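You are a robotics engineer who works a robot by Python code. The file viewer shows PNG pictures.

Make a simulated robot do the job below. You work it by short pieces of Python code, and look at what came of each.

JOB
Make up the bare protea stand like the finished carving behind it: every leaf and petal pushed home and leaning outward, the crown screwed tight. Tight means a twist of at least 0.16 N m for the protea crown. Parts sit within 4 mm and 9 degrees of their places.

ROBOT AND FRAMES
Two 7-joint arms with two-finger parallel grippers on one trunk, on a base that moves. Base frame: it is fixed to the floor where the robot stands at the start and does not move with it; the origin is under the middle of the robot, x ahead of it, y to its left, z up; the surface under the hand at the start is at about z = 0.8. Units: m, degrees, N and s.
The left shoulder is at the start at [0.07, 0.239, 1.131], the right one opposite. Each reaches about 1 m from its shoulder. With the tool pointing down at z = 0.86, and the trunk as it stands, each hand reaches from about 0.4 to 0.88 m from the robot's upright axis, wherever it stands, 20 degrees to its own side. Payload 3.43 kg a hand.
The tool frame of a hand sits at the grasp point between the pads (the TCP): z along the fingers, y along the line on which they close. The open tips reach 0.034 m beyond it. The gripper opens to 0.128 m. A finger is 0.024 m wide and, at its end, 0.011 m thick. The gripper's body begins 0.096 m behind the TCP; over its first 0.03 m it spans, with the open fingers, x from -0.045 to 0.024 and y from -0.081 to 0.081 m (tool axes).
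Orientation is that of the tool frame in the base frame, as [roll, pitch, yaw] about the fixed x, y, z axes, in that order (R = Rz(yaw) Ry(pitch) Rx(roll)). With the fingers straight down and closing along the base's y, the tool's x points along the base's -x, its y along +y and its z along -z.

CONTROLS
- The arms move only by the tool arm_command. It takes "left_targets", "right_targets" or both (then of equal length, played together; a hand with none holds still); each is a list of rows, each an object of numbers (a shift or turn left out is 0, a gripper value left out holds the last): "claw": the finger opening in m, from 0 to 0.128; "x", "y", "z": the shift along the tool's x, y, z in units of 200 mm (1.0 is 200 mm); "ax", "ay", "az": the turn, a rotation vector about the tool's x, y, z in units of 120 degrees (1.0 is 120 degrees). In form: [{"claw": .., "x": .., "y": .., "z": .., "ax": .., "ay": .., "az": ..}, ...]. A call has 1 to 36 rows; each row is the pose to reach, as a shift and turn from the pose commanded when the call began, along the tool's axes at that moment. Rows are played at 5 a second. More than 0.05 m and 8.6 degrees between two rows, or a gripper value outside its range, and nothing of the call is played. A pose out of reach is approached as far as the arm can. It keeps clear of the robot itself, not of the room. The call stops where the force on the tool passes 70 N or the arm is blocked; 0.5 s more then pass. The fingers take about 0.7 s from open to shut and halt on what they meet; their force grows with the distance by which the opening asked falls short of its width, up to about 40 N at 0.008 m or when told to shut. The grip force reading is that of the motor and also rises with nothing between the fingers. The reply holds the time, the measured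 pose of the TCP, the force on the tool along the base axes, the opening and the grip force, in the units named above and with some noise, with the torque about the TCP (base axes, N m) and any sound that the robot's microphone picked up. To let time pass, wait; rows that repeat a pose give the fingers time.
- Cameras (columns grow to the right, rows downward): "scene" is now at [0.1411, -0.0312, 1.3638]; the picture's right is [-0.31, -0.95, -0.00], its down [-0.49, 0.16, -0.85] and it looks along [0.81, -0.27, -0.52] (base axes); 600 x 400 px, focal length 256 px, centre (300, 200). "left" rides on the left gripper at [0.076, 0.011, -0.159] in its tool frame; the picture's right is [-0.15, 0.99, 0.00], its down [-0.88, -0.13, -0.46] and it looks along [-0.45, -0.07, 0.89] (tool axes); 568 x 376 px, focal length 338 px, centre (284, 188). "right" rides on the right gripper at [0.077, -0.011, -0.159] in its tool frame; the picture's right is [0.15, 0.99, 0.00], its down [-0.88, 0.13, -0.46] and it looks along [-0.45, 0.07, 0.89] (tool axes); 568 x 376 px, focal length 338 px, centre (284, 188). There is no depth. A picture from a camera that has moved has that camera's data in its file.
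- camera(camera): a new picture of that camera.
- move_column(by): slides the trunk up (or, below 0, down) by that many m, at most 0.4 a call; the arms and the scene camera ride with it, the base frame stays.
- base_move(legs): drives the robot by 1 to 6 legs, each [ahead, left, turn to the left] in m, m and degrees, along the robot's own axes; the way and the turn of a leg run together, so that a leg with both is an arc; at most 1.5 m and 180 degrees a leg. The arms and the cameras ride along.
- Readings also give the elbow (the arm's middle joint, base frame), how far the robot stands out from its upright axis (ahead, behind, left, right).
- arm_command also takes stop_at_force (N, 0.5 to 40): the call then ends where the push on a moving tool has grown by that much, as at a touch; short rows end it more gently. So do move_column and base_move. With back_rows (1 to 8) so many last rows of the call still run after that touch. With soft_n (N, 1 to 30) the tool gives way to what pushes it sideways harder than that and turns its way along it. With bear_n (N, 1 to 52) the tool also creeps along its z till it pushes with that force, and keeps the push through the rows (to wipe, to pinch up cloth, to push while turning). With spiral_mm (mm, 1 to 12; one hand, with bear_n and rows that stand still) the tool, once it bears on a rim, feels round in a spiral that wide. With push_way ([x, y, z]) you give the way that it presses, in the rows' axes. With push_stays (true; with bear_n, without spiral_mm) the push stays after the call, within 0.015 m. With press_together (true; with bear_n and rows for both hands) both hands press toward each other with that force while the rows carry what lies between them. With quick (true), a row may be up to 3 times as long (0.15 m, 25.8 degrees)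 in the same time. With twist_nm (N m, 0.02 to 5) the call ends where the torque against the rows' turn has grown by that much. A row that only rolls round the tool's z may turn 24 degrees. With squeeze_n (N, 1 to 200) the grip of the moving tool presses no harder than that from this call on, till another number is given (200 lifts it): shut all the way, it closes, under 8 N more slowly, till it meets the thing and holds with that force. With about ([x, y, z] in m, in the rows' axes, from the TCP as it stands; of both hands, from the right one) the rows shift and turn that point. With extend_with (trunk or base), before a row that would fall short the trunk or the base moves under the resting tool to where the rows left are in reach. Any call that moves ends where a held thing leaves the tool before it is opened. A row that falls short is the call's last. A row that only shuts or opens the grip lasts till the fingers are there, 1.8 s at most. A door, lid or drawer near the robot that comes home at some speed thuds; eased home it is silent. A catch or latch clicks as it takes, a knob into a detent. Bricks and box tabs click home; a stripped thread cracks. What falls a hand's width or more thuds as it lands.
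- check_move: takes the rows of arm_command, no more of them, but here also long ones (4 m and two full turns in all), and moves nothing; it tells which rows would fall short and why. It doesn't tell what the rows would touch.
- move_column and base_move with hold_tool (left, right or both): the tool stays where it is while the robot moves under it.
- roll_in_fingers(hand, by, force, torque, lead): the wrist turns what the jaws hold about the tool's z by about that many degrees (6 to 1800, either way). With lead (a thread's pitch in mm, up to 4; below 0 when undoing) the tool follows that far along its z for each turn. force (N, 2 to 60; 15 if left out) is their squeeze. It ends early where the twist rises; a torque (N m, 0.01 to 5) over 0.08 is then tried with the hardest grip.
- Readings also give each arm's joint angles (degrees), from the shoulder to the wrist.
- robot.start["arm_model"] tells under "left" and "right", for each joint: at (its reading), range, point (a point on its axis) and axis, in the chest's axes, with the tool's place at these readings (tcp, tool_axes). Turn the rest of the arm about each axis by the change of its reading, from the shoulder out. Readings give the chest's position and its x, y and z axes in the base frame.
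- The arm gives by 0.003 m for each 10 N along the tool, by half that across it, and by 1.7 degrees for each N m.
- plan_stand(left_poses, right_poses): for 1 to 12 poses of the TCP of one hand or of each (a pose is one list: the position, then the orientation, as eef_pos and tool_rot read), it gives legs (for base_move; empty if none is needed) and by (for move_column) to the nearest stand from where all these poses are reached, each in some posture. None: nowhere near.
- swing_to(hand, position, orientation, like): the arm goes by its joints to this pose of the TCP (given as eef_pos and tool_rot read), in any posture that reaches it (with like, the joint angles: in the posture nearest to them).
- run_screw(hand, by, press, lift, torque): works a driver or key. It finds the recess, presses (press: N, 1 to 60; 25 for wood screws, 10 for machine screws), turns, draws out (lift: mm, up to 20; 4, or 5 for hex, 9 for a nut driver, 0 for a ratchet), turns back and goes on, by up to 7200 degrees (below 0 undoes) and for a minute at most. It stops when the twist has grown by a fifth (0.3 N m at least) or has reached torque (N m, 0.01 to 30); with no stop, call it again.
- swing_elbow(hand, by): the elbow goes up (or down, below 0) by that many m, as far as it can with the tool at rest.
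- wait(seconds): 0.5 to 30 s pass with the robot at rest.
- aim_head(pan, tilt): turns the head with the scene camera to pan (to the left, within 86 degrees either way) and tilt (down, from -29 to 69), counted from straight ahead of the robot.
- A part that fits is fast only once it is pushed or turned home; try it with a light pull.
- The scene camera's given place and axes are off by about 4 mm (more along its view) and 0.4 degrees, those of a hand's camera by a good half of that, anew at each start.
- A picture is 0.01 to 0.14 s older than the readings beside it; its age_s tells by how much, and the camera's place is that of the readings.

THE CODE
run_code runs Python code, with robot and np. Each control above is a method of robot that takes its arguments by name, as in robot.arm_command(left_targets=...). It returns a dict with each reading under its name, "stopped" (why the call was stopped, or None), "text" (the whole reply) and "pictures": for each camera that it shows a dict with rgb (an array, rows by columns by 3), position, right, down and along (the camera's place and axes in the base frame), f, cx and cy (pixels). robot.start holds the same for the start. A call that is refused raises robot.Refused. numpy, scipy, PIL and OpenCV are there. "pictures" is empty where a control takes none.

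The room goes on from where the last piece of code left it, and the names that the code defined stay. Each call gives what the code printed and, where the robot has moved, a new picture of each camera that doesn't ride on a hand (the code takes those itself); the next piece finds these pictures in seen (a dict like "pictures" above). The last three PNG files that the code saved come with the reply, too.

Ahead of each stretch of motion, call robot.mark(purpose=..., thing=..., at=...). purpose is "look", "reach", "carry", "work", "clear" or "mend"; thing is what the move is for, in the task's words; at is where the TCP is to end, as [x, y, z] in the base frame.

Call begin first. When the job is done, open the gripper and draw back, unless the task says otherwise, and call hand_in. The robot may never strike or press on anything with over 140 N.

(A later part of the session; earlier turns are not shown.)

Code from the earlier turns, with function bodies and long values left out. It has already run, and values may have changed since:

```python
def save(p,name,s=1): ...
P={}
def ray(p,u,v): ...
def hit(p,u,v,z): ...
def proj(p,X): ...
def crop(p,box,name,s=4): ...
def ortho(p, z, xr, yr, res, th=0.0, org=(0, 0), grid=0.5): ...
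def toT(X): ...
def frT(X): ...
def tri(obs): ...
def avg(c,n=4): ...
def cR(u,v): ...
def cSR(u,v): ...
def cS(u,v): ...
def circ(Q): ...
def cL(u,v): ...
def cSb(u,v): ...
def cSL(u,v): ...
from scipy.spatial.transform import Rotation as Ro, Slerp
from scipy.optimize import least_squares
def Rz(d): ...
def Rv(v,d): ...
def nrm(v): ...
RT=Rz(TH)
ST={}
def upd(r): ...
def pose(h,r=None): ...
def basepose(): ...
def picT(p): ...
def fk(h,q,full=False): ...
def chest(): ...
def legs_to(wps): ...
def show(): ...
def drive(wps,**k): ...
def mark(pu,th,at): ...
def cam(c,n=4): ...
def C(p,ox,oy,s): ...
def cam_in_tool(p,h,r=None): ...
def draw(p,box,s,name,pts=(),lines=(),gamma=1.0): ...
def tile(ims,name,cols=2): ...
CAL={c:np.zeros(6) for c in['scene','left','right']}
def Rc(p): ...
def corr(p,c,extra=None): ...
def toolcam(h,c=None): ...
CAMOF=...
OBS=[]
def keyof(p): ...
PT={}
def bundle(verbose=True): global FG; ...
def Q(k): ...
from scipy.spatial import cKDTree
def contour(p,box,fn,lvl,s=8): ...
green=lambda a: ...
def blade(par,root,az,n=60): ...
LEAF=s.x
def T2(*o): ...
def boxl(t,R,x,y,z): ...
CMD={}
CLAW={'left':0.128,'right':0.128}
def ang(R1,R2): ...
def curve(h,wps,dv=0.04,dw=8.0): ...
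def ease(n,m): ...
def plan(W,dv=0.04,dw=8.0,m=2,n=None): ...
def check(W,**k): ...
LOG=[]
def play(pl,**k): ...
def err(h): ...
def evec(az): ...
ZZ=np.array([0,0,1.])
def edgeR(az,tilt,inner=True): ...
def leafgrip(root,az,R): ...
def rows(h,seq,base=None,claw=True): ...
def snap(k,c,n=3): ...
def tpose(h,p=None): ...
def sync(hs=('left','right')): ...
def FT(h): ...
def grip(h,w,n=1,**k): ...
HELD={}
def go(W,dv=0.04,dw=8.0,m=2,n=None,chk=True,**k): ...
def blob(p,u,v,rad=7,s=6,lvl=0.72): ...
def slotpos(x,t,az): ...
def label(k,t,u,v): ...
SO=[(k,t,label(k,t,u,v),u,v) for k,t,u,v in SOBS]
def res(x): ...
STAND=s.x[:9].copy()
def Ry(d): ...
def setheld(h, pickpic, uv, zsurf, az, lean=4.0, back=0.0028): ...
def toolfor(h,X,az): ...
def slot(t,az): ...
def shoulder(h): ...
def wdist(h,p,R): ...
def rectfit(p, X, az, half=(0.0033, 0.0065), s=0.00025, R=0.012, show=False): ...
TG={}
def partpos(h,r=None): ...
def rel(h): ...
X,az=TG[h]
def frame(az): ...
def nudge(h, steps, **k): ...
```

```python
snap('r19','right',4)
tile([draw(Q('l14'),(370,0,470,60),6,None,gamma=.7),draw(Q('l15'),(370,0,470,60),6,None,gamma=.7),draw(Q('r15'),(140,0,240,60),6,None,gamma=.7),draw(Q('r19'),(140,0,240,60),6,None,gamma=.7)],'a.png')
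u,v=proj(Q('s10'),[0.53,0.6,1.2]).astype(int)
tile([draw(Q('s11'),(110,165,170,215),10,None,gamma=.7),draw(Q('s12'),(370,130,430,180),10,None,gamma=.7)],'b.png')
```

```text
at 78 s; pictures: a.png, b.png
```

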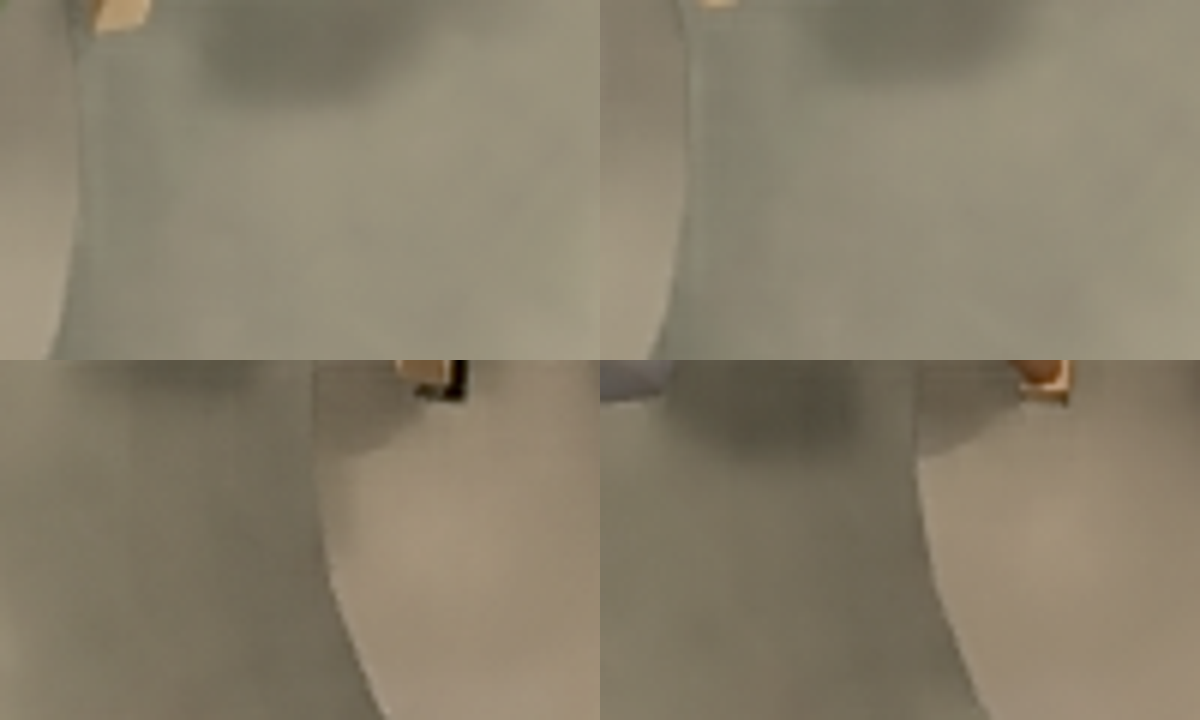

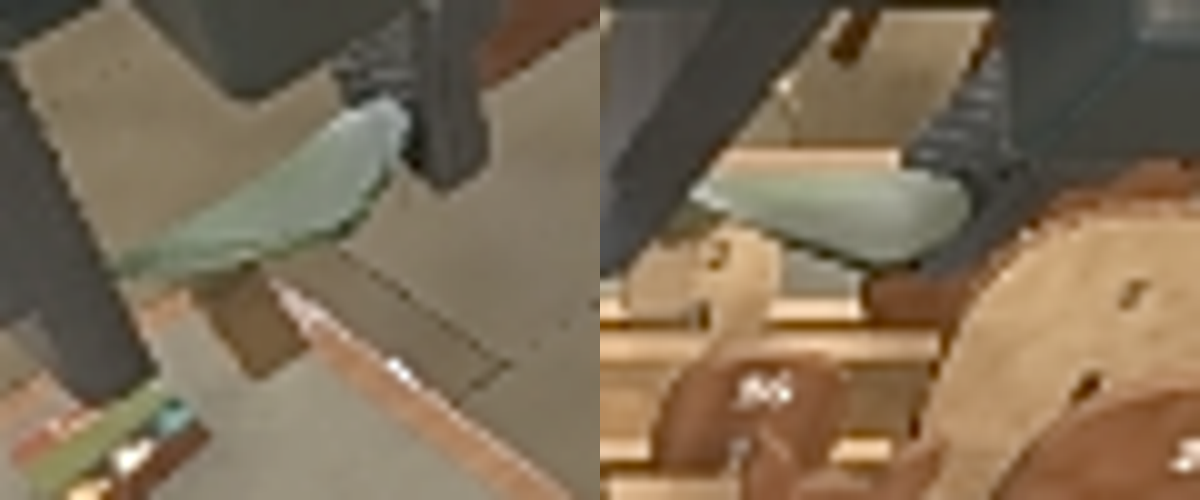

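```python
p,R=CMD['left'];p=p+ZZ*0.004
mark('clear','leaf',[0.93,-0.70,1.06])
play({'left':[(p,R,0.0)]})
CLAW['left']=0.047
grip('left',0.066,squeeze_n=200)
RF=edgeR(179.4,25)
Rm=Slerp([0,1],Ro.from_matrix([R,RF]))(0.5).as_matrix()
WL=[(p-R[:,2]*0.06,R),(p-R[:,2]*0.11+[0,-0.02,0.0],R),(np.array([1.04,-0.68,1.06]),Rm),(np.array([0.94,-0.69,1.06]),RF)]
X,az=TG['right']
pl=plan({'left':WL});n=len(pl['left']);print(n)
print(np.round([wdist('left',a,b) for a,b,_ in pl['left']],3))
check({'left':WL})
go({'left':WL})
mark('carry','leaf',toolfor('right',X,az)[0])
go({'right':[toolfor('right',X+ZZ*0.022,az)]},dv=0.012,m=1,squeeze_n=40);print(rel('right'),ST['right_grasp_force'])
snap('r20','right',4);snap('l20','left',4);snap('s20','scene',4)
tile([draw(Q(k),(180,0,400,140),3,None,gamma=.7) for k in['r13','r20']]+[draw(Q(k),(260,75,320,125),11,None,gamma=.7) for k in['r13','r20']],'a.png')
save(P['l20'],'b.png',2)
```

```text
["left joints allow a turn about the tool's z of: [270.0, -190.0]"]
22
[0.413 0.394 0.366 0.344 0.35  0.363 0.38  0.401 0.424 0.447 0.47  0.492 0.512 0.532 0.551 0.57  0.588 0.606 0.623 0.638 0.648 0.653]
22 every row is in reach
["left joints allow a turn about the tool's z of: [30.0, -320.0]"]
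["right joints allow a turn about the tool's z of: [190.0, -260.0]"]
part(cam) [ 1.  -0.3 22.7] part(eef) [-0.9  0.6 22.9] cmd [ 0.  0. 22.] F [ 0.1 -0.   0.4] T [0.   0.01 0.02] w 0.0468 38.4
at 86 s; pictures: scene, a.png, b.png
```

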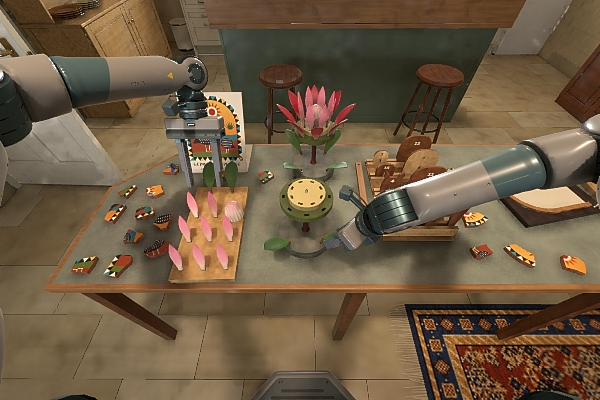

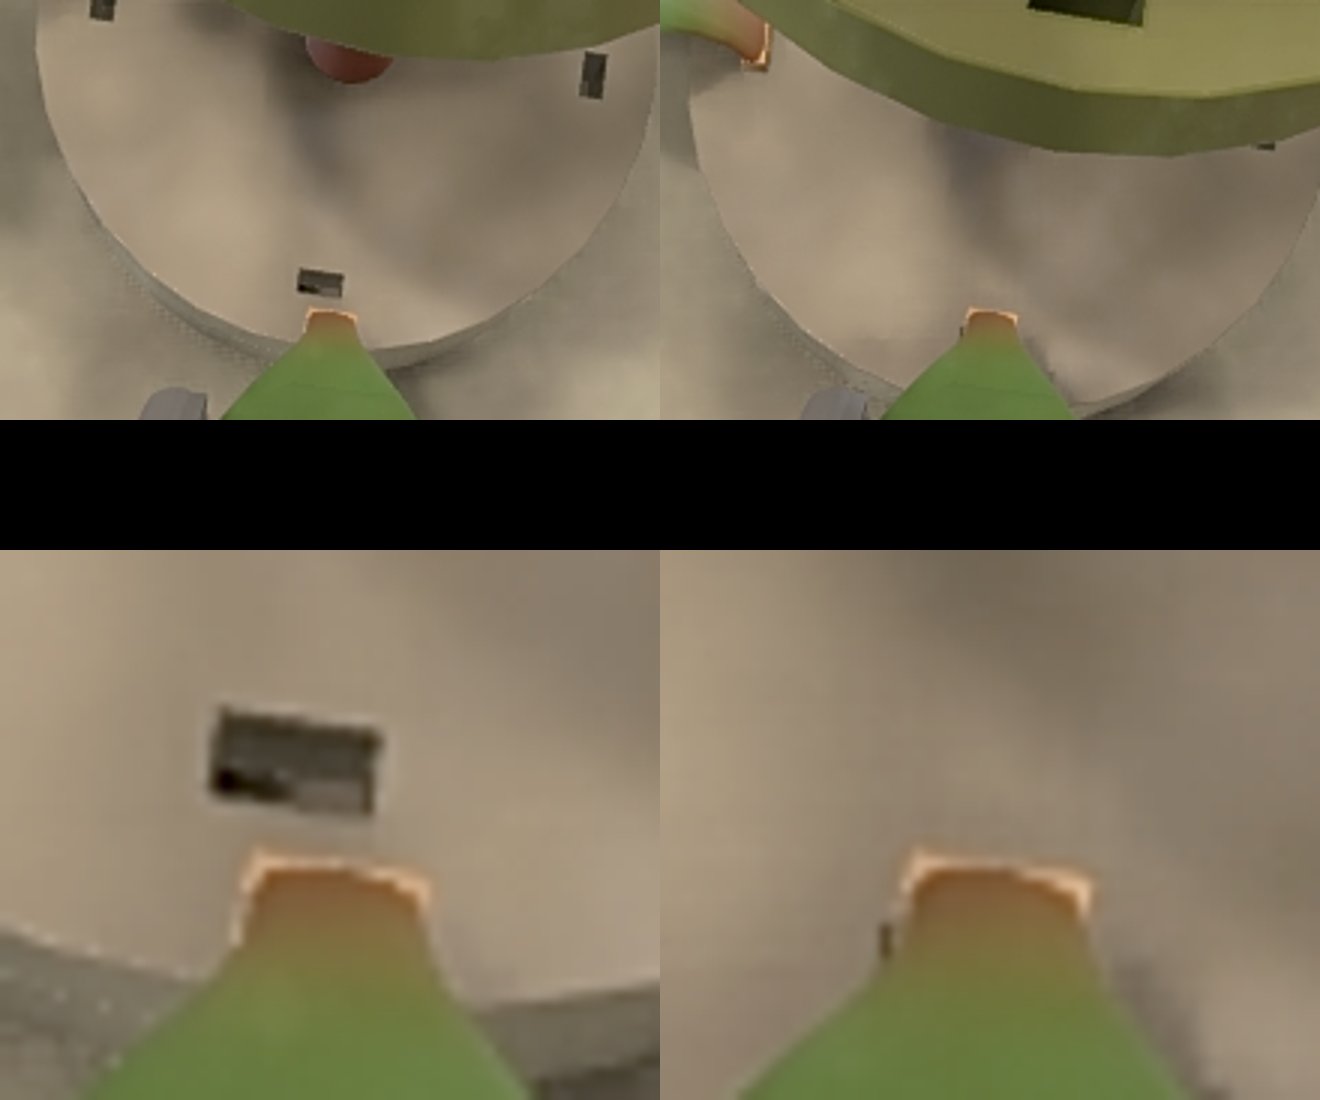

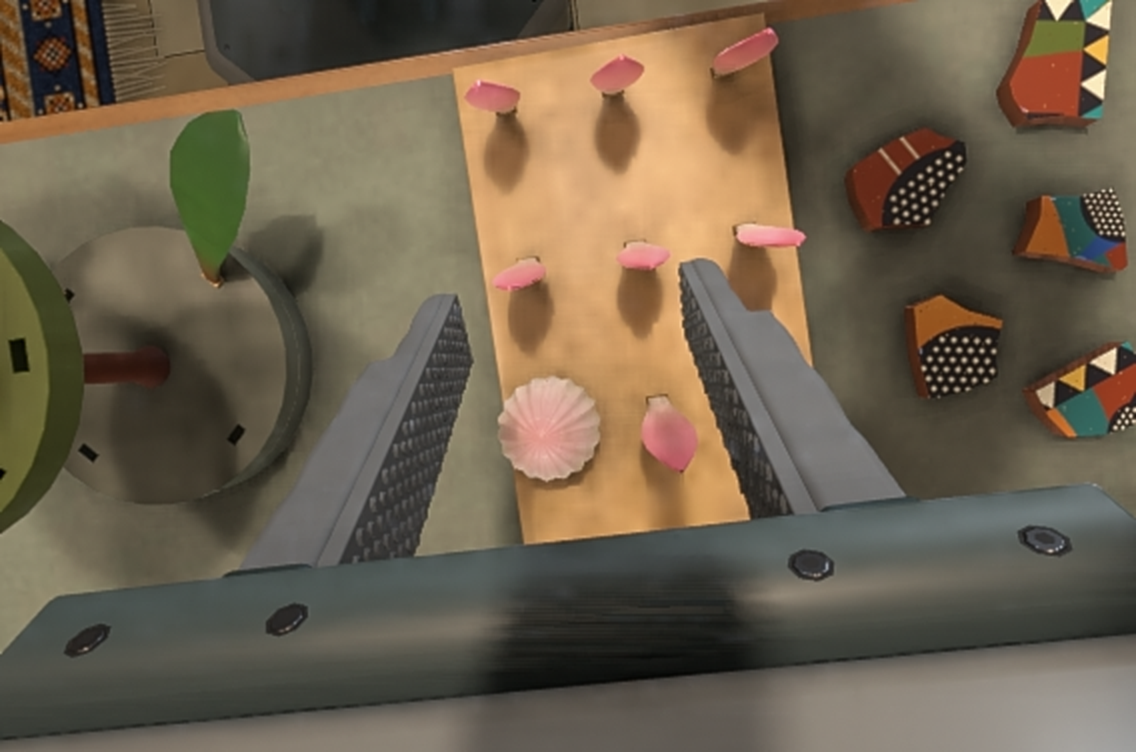

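```python
h='right';X,az=TG[h];M=frame(az)
cpt=hit(Q('r20'),260+219/11,75+372/11,STAND[8]);ctr=cpt+M[0]*0.00325+M[1]*0.00635
d=M@(ctr-partpos(h,tpose(h,P['r20'])))*1000;print(d)
assert np.abs(d[:2]).max()<2
mark('work','leaf',toolfor(h,X,az)[0])
nudge(h,[(d[0],d[1],-0.5)]+[(d[0],d[1],-z) for z in np.r_[np.arange(1.5,6,1.0),np.arange(7,19,2.0),np.arange(19,27,1.0)]],stop_at_force=5.0);print(rel(h))
snap('r21','right',4)
tile([draw(Q(k),(180,0,400,140),3,None,gamma=.7) for k in['r20','r21']]+[draw(Q(k),(260,75,320,125),11,None,gamma=.7) for k in['r20','r21']],'a.png')
```

```text
[  0.1393  -0.8417 -22.6916]
STOPPED stopped in row 18 (right hand): the force on the tool changed by as much as was asked; the commanded pose now lies on the row's line, as far along as the tool got
["right joints allow a turn about the tool's z of: [190.0, -270.0]", "stopped in row 18 (right hand): the force on the tool changed by as much as was asked; the commanded pose now lies on the row's line, as far along as the tool got"]
part(cam) [-1.3  0.9  3.9] part(eef) [-0.5  0.2  1.8] cmd [-1.   0.6  3.1] F [0.7 0.1 0.1] T [ 0.04 -0.04 -0.01] w 0.0468
at 90 s; pictures: scene, a.png
```

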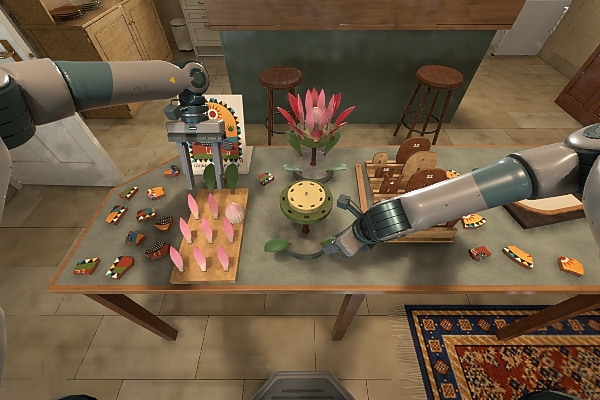

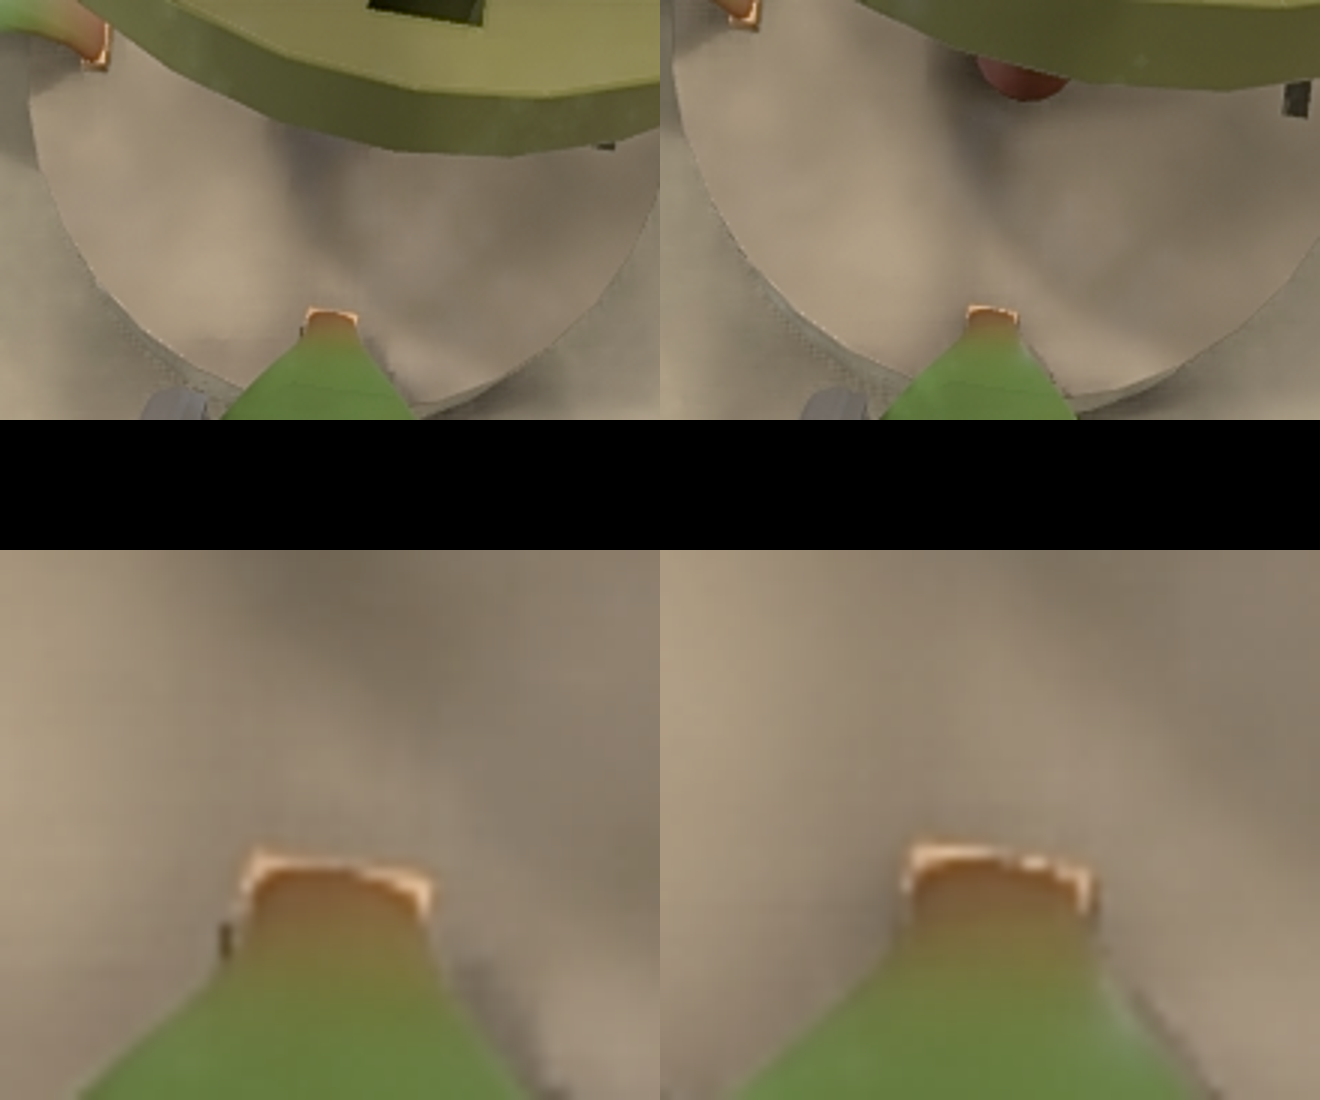

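```python
nudge(h,[(0,0,-z) for z in np.arange(1,9,1.0)],stop_at_force=9.0);print(rel(h))
snap('r22','right',4)
tile([draw(Q(k),(180,0,400,140),3,None,gamma=.7) for k in['r21','r22']],'a.png')
def mark2(k,pts,box,s): return draw(Q(k),box,s,None,pts=pts)
draw(Q('l20'),(70,45,140,155),9,'b.png',gamma=.7)
```

```text
STOPPED stopped in row 6 (right hand): the force on the tool changed by as much as was asked; the commanded pose now lies on the row's line, as far along as the tool got
["right joints allow a turn about the tool's z of: [190.0, -270.0]", "stopped in row 6 (right hand): the force on the tool changed by as much as was asked; the commanded pose now lies on the row's line, as far along as the tool got"]
part(cam) [ 0.4 -0.2  1.4] part(eef) [ 0.4 -0.5  1.1] cmd [ 0.4 -0.3  1.3] F [1.8 1.1 0.5] T [ 0.02 -0.13  0.01] w 0.0468
at 91 s; pictures: scene, a.png, b.png
```

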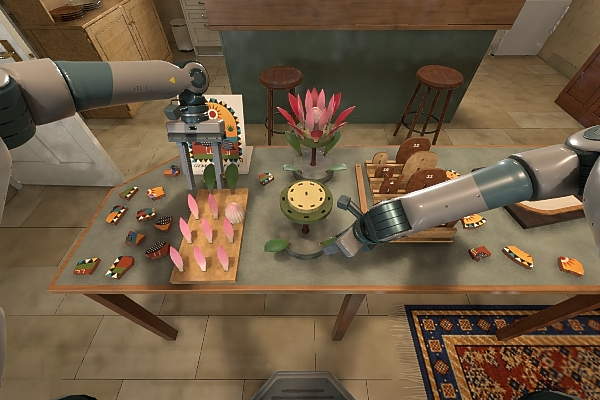

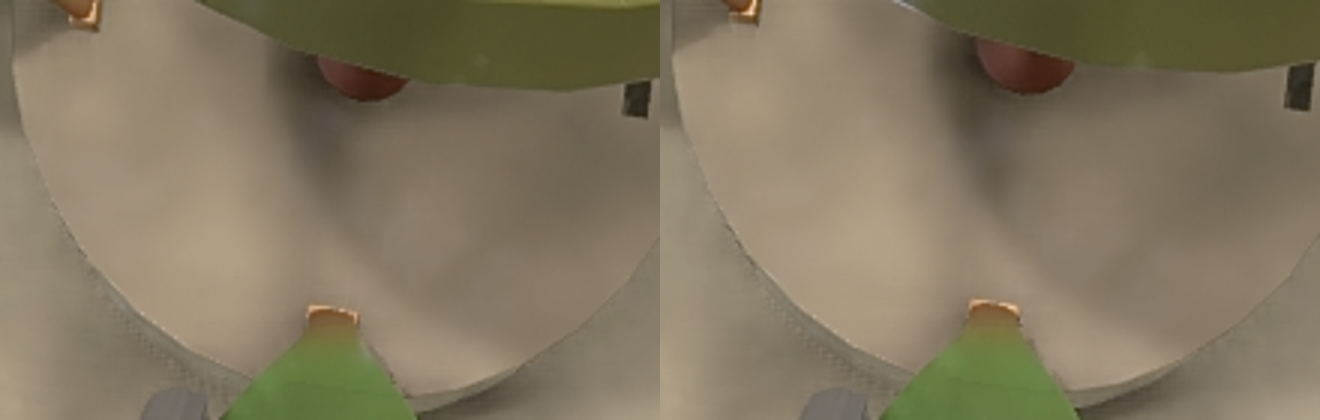

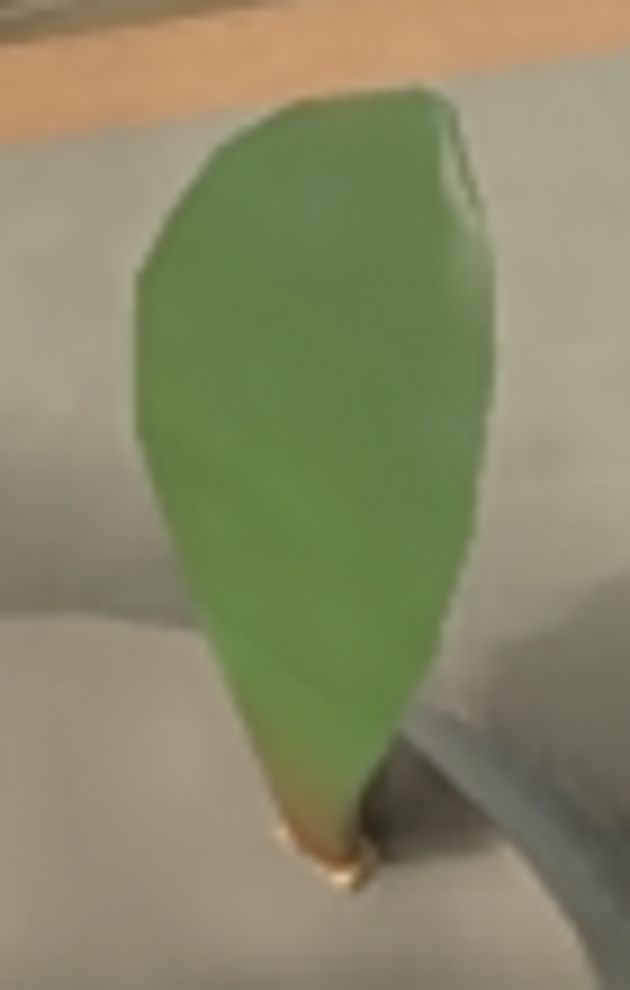

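```python
print('HIND',T2(('s12',940,373),('r12',1040,243)))
print('legs',[hit(Q('s12'),u/2,v/2,0).round(3) for u,v in[(668,681),(682,681),(340,680),(1003,680)]])
print('base',T2(('l13',1020,310),('r13',105,308)),T2(('l13',860,326),('r13',20,395)))
print('basefront',[hit(Q('s12'),u/2,v/2,0.2).round(3) for u,v in[(550,742),(660,742),(505,797),(705,797)]])
print('peacock',T2(('s20',355,186),('s12',405,186)) if 0 else '')
tile([draw(Q('l12'),(140,0,280,225),4,None),draw(Q('l20'),(220,0,420,275),3.3,None)],'a.png')
tile([draw(Q('l11'),(190,0,330,110),5,None),draw(Q('r11'),(30,0,170,110),5,None),draw(Q('s20'),(160,155,260,290),4,None),draw(Q('r12'),(0,0,115,200),2.75,None)],'b.png')
```

```text
HIND (array([0.9616, 0.0253, 1.0276]), array([0.0036, 0.0036]))
legs [array([ 1.13 , -0.263,  0.   ]), array([ 1.13 , -0.225,  0.   ]), array([ 1.121, -1.145,  0.   ]), array([1.133, 0.633, 0.   ])]
base (array([ 1.1703, -0.4227,  0.8984]), array([0.0008, 0.0008])) (array([ 1.1725, -0.4333,  0.8885]), array([0.04, 0.04]))
basefront [array([ 1.286, -0.554,  0.2  ]), array([ 1.288, -0.314,  0.2  ]), array([ 1.381, -0.642,  0.2  ]), array([ 1.383, -0.229,  0.2  ])]
peacock
at 91 s; pictures: a.png, b.png
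```

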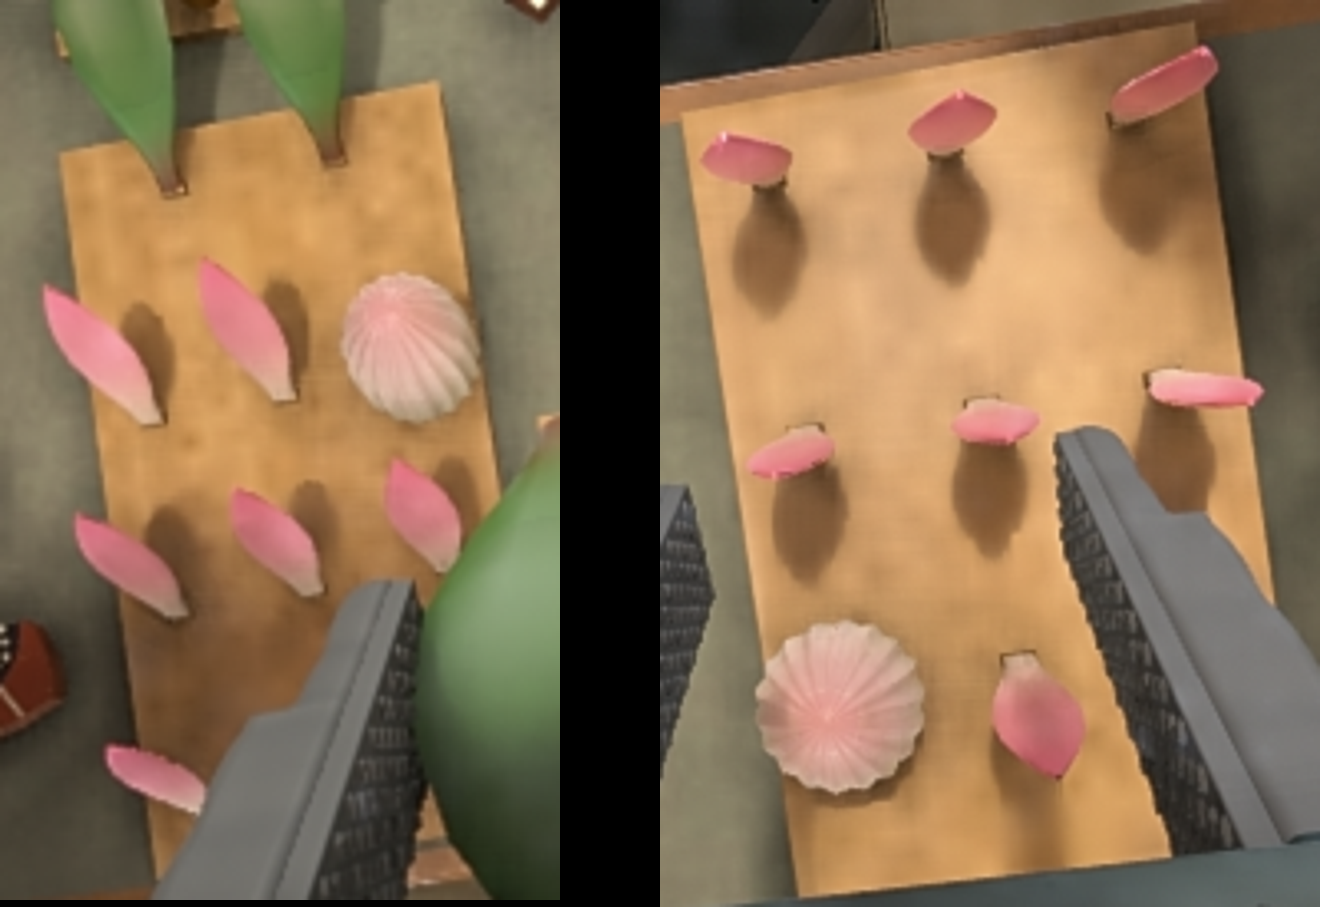

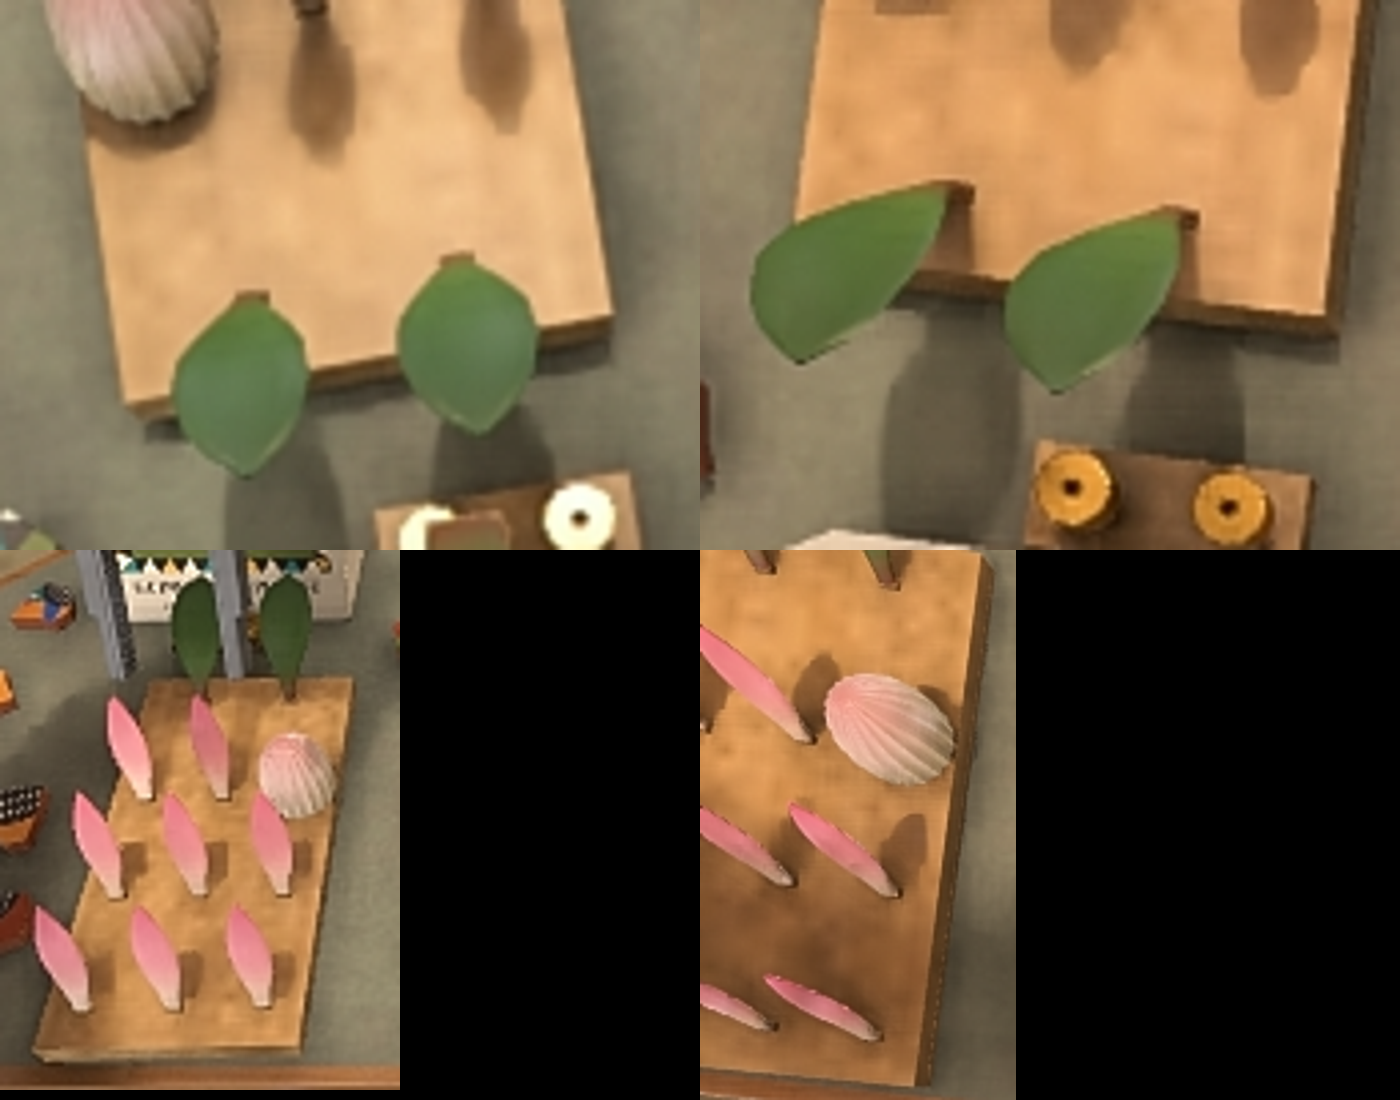

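```python
a12=lambda u,v:('l12',140+u/4,v/4); a20=lambda u,v:('l20',220+(u-660)/3.3,v/3.3)
al11=lambda u,v:('l11',190+u/5,v/5); ar11=lambda u,v:('r11',30+(u-700)/5,v/5); as20=lambda u,v:('s20',160+u/4,155+(v-550)/4); ar12=lambda u,v:('r12',(u-700)/2.75,(v-550)/2.75)
new={'bFL':[a12(60,154),al11(613,313),ar11(1324,317),as20(152,678)],
'bFR':[a12(438,82),al11(124,404),as20(354,678),ar12(981,556)],
'bNR':[a20(682,114),as20(302,1046),ar12(917,1085)],
'bNL':[a20(1192,23),as20(33,1047)],
'Croot':[a12(334,164),al11(252,292),ar12(890,589),as20(290,702)],
'Droot':[a12(175,194),al11(457,253),ar12(766,573)],
'Ctip':[al11(243,477),ar11(800,363),as20(290,574)],
'Dtip':[al11(478,433),ar11(1056,393),as20(200,575)],
'k32tip':[a12(203,257),a20(1059,777),as20(196,697)],
'k31tip':[a12(44,284),as20(112,697)],
'k23tip':[a12(395,458),a20(775,479),ar12(790,803),as20(257,793)],
'k22tip':[a12(235,488),a20(1004,445),as20(167,793)],
'k21tip':[a12(77,513),a20(1263,392),as20(77,793)],
'k13tip':[a20(722,134),ar12(765,977),as20(233,906)],
'k12tip':[a20(960,91),as20(137,906)],
'k11tip':[a12(106,747),a20(1206,47),as20(37,906)],
'k32root':[a12(287,403),a20(1018,652),as20(223,799),ar12(806,743)],
'k23root':[a20(806,425),as20(285,896),ar12(893,897)],
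'k22root':[a12(314,596),a20(981,397),as20(201,896),ar12(788,886)],
'k21root':[a12(179,618),a20(1162,369),as20(118,897)],
'crown':[a12(391,318),a20(829,718),ar12(836,700)]}
for n,o in new.items():
    for k,u,v in o: OBS.append((k,n,u,v,0.5 if n!='crown' else 1.0))
for k,t,a,u,v in SO:
    if sum(1 for o in SO if o[1:3]==(t,a))>1: OBS.append((k,'sl%s%d'%(t,a),u,v,0.25))
OLD={c:CAL[c].copy() for c in CAL}
bundle()
for n in new: print(n,PT[n])
print([(n,PT[n]) for n in PT if n.startswith('sl')])
```

```text
scene [-4.1378 -2.2383 -5.0032] [-0.0618 -0.0725  0.3967]
left [ 0.1193 -0.7291  1.0447] [-0.219  -0.3162 -0.1906]
right [-0.2083 -0.2349  4.3515] [-0.141  -0.5772  0.0235]
fg [-0.6118  0.021  -0.4376]
big [('r1', 'Broot', array([-0.1,  2.4])), ('s20', 'bNR', array([-2.1, -0.2])), ('l12', 'k22tip', array([ 2.2, -0.9])), ('s20', 'k22tip', array([ 2.4, -0.3])), ('l12', 'k21tip', array([-3.7,  1.9]))]
fing [ 0.2 -0.3 -0.4  0.4  0.1 -0.3  0.1  0.   0.2  0.3  0.  -0.5 -0.3 -0.3  0.1  0.3]
l1 [ 0.5 -1.1 -0.2] [-0.01  0.    0.03]
l11 [-0.6 -0.8 -0.4] [-0.01  0.03 -0.01]
l12 [0.  0.1 0.4] [0.   0.01 0.02]
l20 [ 0.4 -0.3 -0.4] [ 0.02  0.02 -0.03]
leftT [ 0.5 -0.5 -0.1] [-0.04 -0.02 -0.  ]
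r1 [0.1 0.1 0.1] [ 0.01 -0.02 -0.  ]
r11 [0.4 0.5 0.3] [ 0.03 -0.02  0.  ]
r12 [0.8 0.8 0.1] [-0.02 -0.02  0.  ]
rightT [ 0.7  0.7 -0. ] [ 0.02 -0.02  0.01]
s1 [-0.5  0.4 -0.1] [ 0.01  0.03 -0.06]
s12 [-0.3 -0.4  0. ] [-0.    0.01  0.02]
s20 [-0.8  0.2 -0. ] [-0.   -0.01 -0.02]
sLT [-0.1  0.5  0.2] [ 0.02 -0.01  0.05]
sRT [-0.3 -0.2  0. ] [-0.01  0.03 -0.02]
sceneT [-1.1 -0.1  0.1] [ 0.02 -0.01  0.01]
bFL [ 0.7694 -0.8206  0.8196]
bFR [ 0.7679 -0.6311  0.8191]
bNR [ 1.127  -0.628   0.8164]
bNL [ 1.1274 -0.8172  0.8194]
Croot [ 0.8005 -0.6859  0.8217]
Droot [ 0.8013 -0.7655  0.8216]
Ctip [ 0.7056 -0.685   0.8931]
Dtip [ 0.706  -0.7659  0.8945]
k32tip [ 0.8827 -0.7252  0.9243]
k31tip [ 0.8802 -0.7937  0.9207]
k23tip [ 0.9761 -0.6584  0.9241]
k22tip [ 0.9765 -0.7232  0.922 ]
k21tip [ 0.9794 -0.7921  0.9275]
k13tip [ 1.0725 -0.6574  0.9247]
k12tip [ 1.0732 -0.7236  0.9241]
k11tip [ 1.0733 -0.79    0.9253]
k32root [ 0.911  -0.7246  0.8216]
k23root [ 1.0051 -0.6581  0.8193]
k22root [ 1.0057 -0.7238  0.8207]
k21root [ 1.006  -0.7898  0.822 ]
crown [ 0.9052 -0.6603  0.8945]
[('slI112', array([ 0.9546, -0.3802,  1.0137])), ('slI157', array([ 0.9315, -0.4028,  1.0136])), ('slI202', array([ 0.9312, -0.4352,  1.0135])), ('slI22', array([ 1.0095, -0.4036,  1.014 ])), ('slI247', array([ 0.9539, -0.4582,  1.0139])), ('slI292', array([ 0.986 , -0.4585,  1.0139])), ('slI337', array([ 1.0093, -0.4359,  1.0141])), ('slI67', array([ 0.9869, -0.3806,  1.0138])), ('slL315', array([ 1.0193, -0.4682,  0.8386])), ('slO0', array([ 1.0336, -0.42  ,  0.9974])), ('slO270', array([ 0.97  , -0.4821,  0.9965])), ('slO315', array([ 1.0146, -0.4645,  0.9972])), ('slO45', array([ 1.0156, -0.3755,  0.9974])), ('slO90', array([ 0.9712, -0.3562,  0.9967]))]
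at 91 s; pictures: none, as the robot has not moved
```

```python
t=toolcam('left')
for u,v in[(408,358),(730,317),(300,565),(840,505)]:
    o,d=ray(t,u/2,v/2);print((o+d*(0.012-o[0])/d[0]).round(4))
# refit stand with the new mounts
def res(x):
    r=[];ks=['l12','r12','s12'];QQ={k:corr(P[k],CAL[CAMOF[k]],x[9+6*i:15+6*i]) for i,k in enumerate(ks)}
    for k,t,a,u,v in SO: r+=list((proj(QQ[k],slotpos(x,t,a))-[u,v])/0.3)
    r+=list(x[9:]/np.tile([.001,.001,.001,.002,.002,.002],3));return np.array(r)
s=least_squares(res,np.r_[STAND,np.zeros(18)],x_scale=np.r_[.001,.001,1,[.001]*24],loss='soft_l1');print(s.x[:9]);STAND[:7]=s.x[:7];STAND[8]=0.836
RED=np.array([17,30,42,54,0.117,0.008,0.015,0.019,0.017,0.009]);PINK=np.array([6,11,16,22,0.107,0.008,0.013,0.015,0.014,0.008])
def bladepts(par,root,az,d=0.0):
    par=np.array(par,float).copy();par[:4]+=d;c,a,b=blade(par,np.array(root),az,30);return np.vstack([c,a,b,(a+c)/2,(b+c)/2])
def discpts(c,r,z0,z1):
    return np.array([[c[0]+q*np.cos(a),c[1]+q*np.sin(a),z] for a in np.linspace(0,6.283,48) for q,z in[(r,z0),(r,z1),(r,(z0+z1)/2),(r*.7,z1),(r*.35,z1)]])
def boxpts(a,b,z,s=0.015):
    g=[np.linspace(x[0],x[1],max(2,int((x[1]-x[0])/s)+1)) for x in(a,b,z)];return np.array(np.meshgrid(*g)).reshape(3,-1).T
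def crownpts(c): return np.vstack([discpts(c,r,c[2]+z,c[2]+z) for r,z in[(0.028,0),(0.031,0.015),(0.03,0.03),(0.026,0.045),(0.018,0.06),(0.007,0.073)]])
OB={}
FC=np.array([0.650,-0.380])
o=[discpts(FC,0.077,0.98,0.997),discpts(FC,0.083,0.8,0.836)]
for i in range(8):
    o+=[bladepts(RED,np.r_[FC,0.997]+evec(45*i)*0.0633,45*i,-3),bladepts(PINK,np.r_[FC,1.014]+evec(45*i+22.5)*0.0423,45*i+22.5,-3)]
    if i%2: o.append(bladepts(LEAF,np.r_[FC,0.836]+evec(45*i)*0.0685,45*i,-3))
OB['finished']=np.vstack(o)
OB['stand']=np.vstack([discpts(STAND,0.077,0.98,0.997),discpts(STAND,0.054,0.997,1.014),discpts(STAND,0.083,0.8,0.836),discpts(STAND,0.011,0.836,0.98)])
OB['rack']=np.vstack([boxpts((0.62,1.04),(-0.165,-0.06),(0.85,0.92)),boxpts((0.62,1.04),(-0.06,0.07),(0.9,0.96)),boxpts((0.95,1.02),(-0.05,0.07),(0.96,1.035))])
OB['peacock']=np.array([[0.68-0.15*f,b,0.803+0.27*f] for f in np.linspace(0,1,20) for b in np.linspace(-0.90,-0.61,20)])
for a in(-45,45): X,az=slot('L',a);OB['L%d'%(a%360)]=bladepts(LEAF,X,az)
AZP=180.5
ROOT={'C':np.array([0.7998,-0.6857,0.8207]),'D':np.array([0.8005,-0.7657,0.8207])}
for n in 'CD': OB[n]=bladepts(LEAF,ROOT[n],AZP)
for i in(1,2,3):
    for j in(1,2,3):
        X=np.array([1.0025,-0.7238,0.8207])+Rz(0.5)@np.array([(2-i)*0.095,(j-2)*0.066,0])
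        if (i,j)==(3,3): ROOT['crown']=np.array([0.9055,-0.6595,0.8207]);OB['crown']=crownpts(ROOT['crown'])
        else: ROOT['k%d%d'%(i,j)]=X;OB['k%d%d'%(i,j)]=bladepts(PINK,X,AZP)
OB['board']=boxpts((0.769,1.127),(-0.82,-0.63),(0.82,0.8201))
def gboxes(h,w):
    sg=1 if h=='left' else -1;B={}
    for s,n in[(1,'+'),(-1,'-')]:
        B['tip'+n]=((-.012,.012),sorted((s*w/2,s*(w/2+.011))),(0.0,.034));B['fin'+n]=((-.013,.013),sorted((s*w/2,s*(w/2+.017))),(-.1,0.003))
    B['body']=((-.03,.024),(-max(.069,w/2+.018),max(.069,w/2+.018)),(-.146,-.096));B['motor']=((-.047,-.02),(-.017,.017),(-.146,-.096))
    B['flange']=((-.04,.04),(-.04,.04),(-.2,-.146));B['cam']=((.04,.108),(sg*.011-.022,sg*.011+.022),(-.195,-.155));B['wrist']=((-.052,.052),(-.052,.052),(-.29,-.2))
    return B
def clear(pl,skip=(),held=None,top=4):
    out=[]
    for h,seq in pl.items():
        seq=[(CMD[h][0],CMD[h][1],CLAW[h])]+list(seq) if h in CMD and held!='nostart' else seq
        best={}
        for i,(p,R,w) in enumerate(seq):
            B=gboxes(h,w if w>0 else ST[h+'_grip_width'])
            for n,pts in OB.items():
                if n in skip or np.linalg.norm(pts.mean(0)-p)>0.7: continue
                q=(pts-p)@R
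                for bn,b in B.items():
                    b=np.array(b);d=np.linalg.norm(np.maximum(np.maximum(b[:,0]-q,q-b[:,1]),0),axis=1).min()
                    if d<best.get(n,(9,))[0]: best[n]=(d,bn,i)
                if isinstance(held,dict) and h in held:
                    d=cKDTree(q).query(held[h])[0].min()
                    if d<best.get(n,(9,))[0]: best[n]=(d,'part',i)
        out+=[(round(v[0]*1000),h[0],n,v[1],v[2]) for n,v in best.items()]
    return sorted(out)[:top]
def heldpts(h,par,tang=0.018):
    pts=np.vstack([bladepts(par,np.zeros(3),0,-3.5),[[x,y,-tang] for x in(-.003,.003) for y in(-.006,.006)]]);return HELD[h]['g']+pts@HELD[h]['Rg'].T
p,R=CMD['right'];CLAW['right']=0.066
WR=[(p-R[:,2]*0.06,R),(p-R[:,2]*0.11,R),(np.array([1.14,-0.14,1.15]),edgeR(90,10))]
pl=plan({'right':WR});print(clear(pl),np.round([wdist('right',a,b) for a,b,_ in pl['right']],3));CLAW['right']=0
```

```text
[ 0.012  -0.0383 -0.0107]
[ 0.012   0.0391 -0.0116]
[ 0.012  -0.039  -0.0814]
[ 0.012   0.0401 -0.0814]
[ 0.9699 -0.4195 -0.6066  0.0421  1.0137  0.063   0.9966  0.0681  0.8353]
[(7, 'r', 'L45', 'tip+', 0), (55, 'r', 'stand', 'tip+', 0), (96, 'r', 'L315', 'tip-', 0), (100, 'r', 'rack', 'body', 0)] [0.407 0.388 0.36  0.338 0.333 0.331 0.334 0.342 0.352 0.361 0.366]
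at 91 s; pictures: none, as the robot has not moved
```

```python
_gb=gboxes
def gboxes(h,w):
    B=_gb(h,w)
    for n in '+-':
        a=B['tip'+n];B['tip'+n]=(a[0],a[1],(-.011,.034));a=B['fin'+n];B['fin'+n]=(a[0],a[1],(-.1,-.010))
    return B
mark('clear','leaf',WR[-1][0])
grip('right',0.066,squeeze_n=200)
go({'right':WR})
mark('reach','leaf',[0.74,-0.686,0.893])
drive([(1.41,-0.44,180)]);sync();show()
snap('l23','left',4);snap('r23','right',4);snap('s23','scene',4)
B=[blade(LEAF,ROOT[n],AZP) for n in 'CD']
draw(Q('l23'),(0,0,568,376),2,'a.png',lines=[x for b in B for x in b]);save(P['r23'],'b.png',2)
```

```text
["right joints allow a turn about the tool's z of: [200.0, -140.0]"]
t 98.3 stopped None base [  1.4147  -0.4381 179.7   ] chestz 1.3304
left [ 0.7888 -0.6943  1.0591] F [ 0.3709  0.1498 -0.6   ] w 0.0661 0.1 q [96.3, 32.2, -111.1, 74.9, -64.3, 94.1, -141.6]
right [ 0.9876 -0.1455  1.149 ] F [-0.0159 -0.7614 -0.4   ] w 0.0659 0.1 q [123.7, 66.2, -120.4, 134.7, -75.6, 72.3, -27.4]
at 98 s; pictures: scene, a.png, b.png
```

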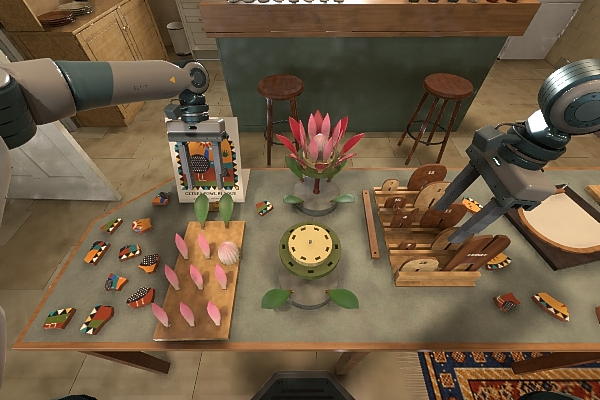

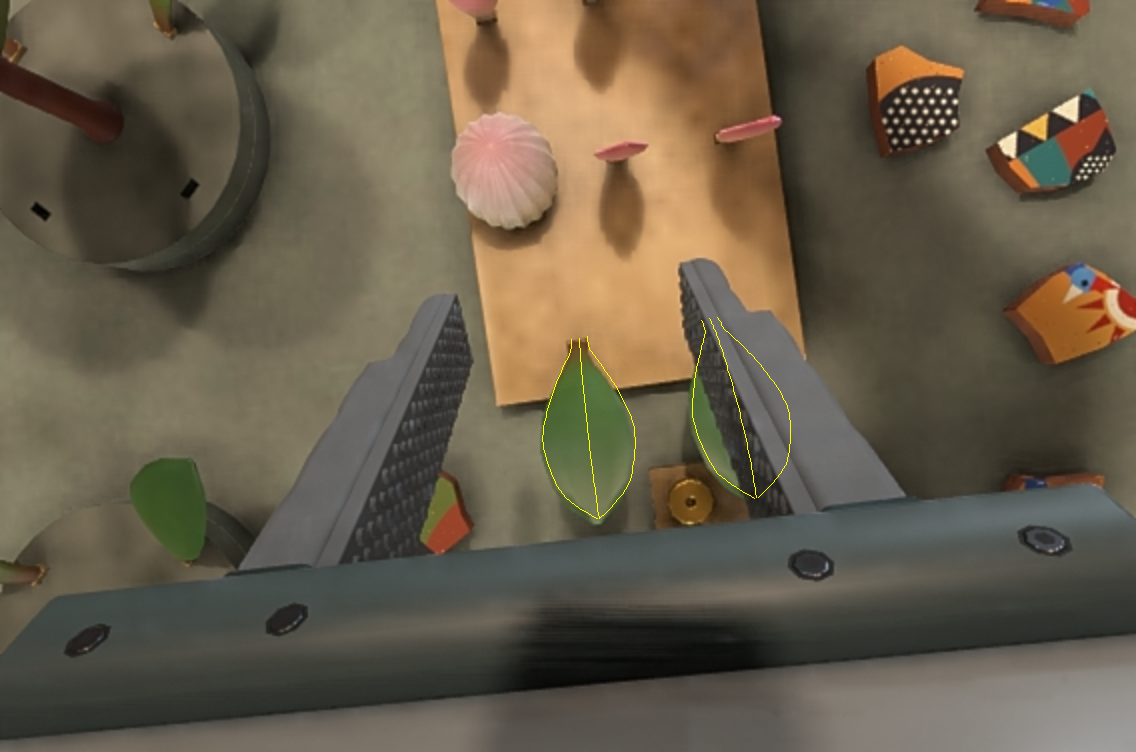

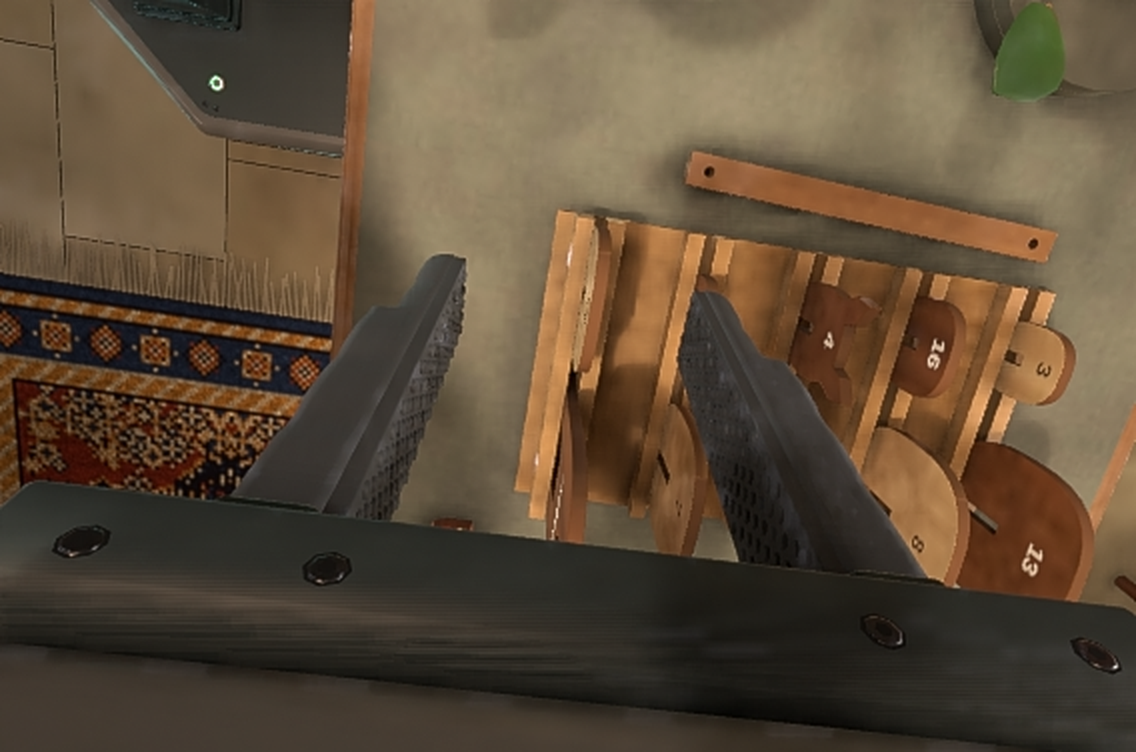

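```python
snap('l23','left',8)
tile([draw(Q('l23'),b,16,None,gamma=.7) for b in[(0,8,30,38),(66,0,96,30),(0,272,30,302),(80,262,110,292)]],'a.png')
h='left';RF=edgeR(AZP,26)
def clear(pl,skip=(),held=None,top=4,start=True):
    out=[]
    for h,seq in pl.items():
        seq=[(CMD[h][0],CMD[h][1],CLAW[h])]+list(seq) if start else seq
        best={}
        for i,(p,R,w) in enumerate(seq):
            B=gboxes(h,w if w>0 else ST[h+'_grip_width'])
            for n,pts in OB.items():
                if n in skip or np.linalg.norm(pts.mean(0)-p)>0.7: continue
                q=(pts-p)@R
                for bn,b in B.items():
                    b=np.array(b);d=np.linalg.norm(np.maximum(np.maximum(b[:,0]-q,q-b[:,1]),0),axis=1).min()
                    if d<best.get(n,(9,))[0]: best[n]=(d,bn,i)
                if held and h in held:
                    d=cKDTree(q).query(held[h])[0].min()
                    if d<best.get(n,(9,))[0]: best[n]=(d,'part',i)
        out+=[(round(v[0]*1000),h[0],n,v[1],v[2]) for n,v in best.items()]
    return sorted(out)[:top]
c,_,_=blade(LEAF,np.zeros(3),0,101);LC=c[65].copy()
def leafgrip(root,az,R): return root+evec(az)*LC[0]+ZZ*LC[2]-R[:,2]*0.015
gC=leafgrip(ROOT['C'],AZP,RF)
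Win=[(gC-RF[:,2]*0.06,RF,0.064),(gC,RF,0.064)]
HELD[h]=dict(g=RF.T@(ROOT['C']+evec(AZP)*0.0008-gC),Rg=RF.T@Rz(AZP)@Ry(3.5))
def orbit(h,a,r,z,az=None):
    az=a if az is None else az
    return toolfor(h,np.r_[STAND[:2],z]+evec(a)*r,az)
def carry135():
    X,az=slot('L',135);e=evec(az)
    return [(gC+ZZ*0.06,RF),toolfor(h,np.array([0.86,-0.62,1.06]),175),toolfor(h,np.array([0.92,-0.45,1.11]),150),orbit(h,112,0.10,1.06,122),orbit(h,115,0.10,0.94,122),toolfor(h,X+e*0.016+ZZ*0.032,az)]
pl=plan({h:Win+carry135()});print(clear(pl,skip=['C'],held={h:heldpts(h,LEAF)},top=8));print(np.round([wdist(h,a,b) for a,b,_ in pl[h]],3));check({h:Win+carry135()});
```

```text
[(7, 'l', 'board', 'part', 6), (13, 'l', 'D', 'tip+', 6), (14, 'l', 'stand', 'part', 29), (29, 'l', 'finished', 'wrist', 29), (54, 'l', 'peacock', 'motor', 5), (59, 'l', 'k32', 'part', 0), (73, 'l', 'crown', 'part', 7), (97, 'l', 'L45', 'part', 27)]
[0.665 0.687 0.718 0.74  0.747 0.738 0.727 0.716 0.7   0.682 0.664 0.646 0.628 0.617 0.613 0.612 0.615 0.622 0.632 0.644 0.659 0.674 0.677 0.678 0.681 0.688
 0.693 0.696 0.698]
29 every row is in reach
at 98 s; pictures: scene, a.png
```

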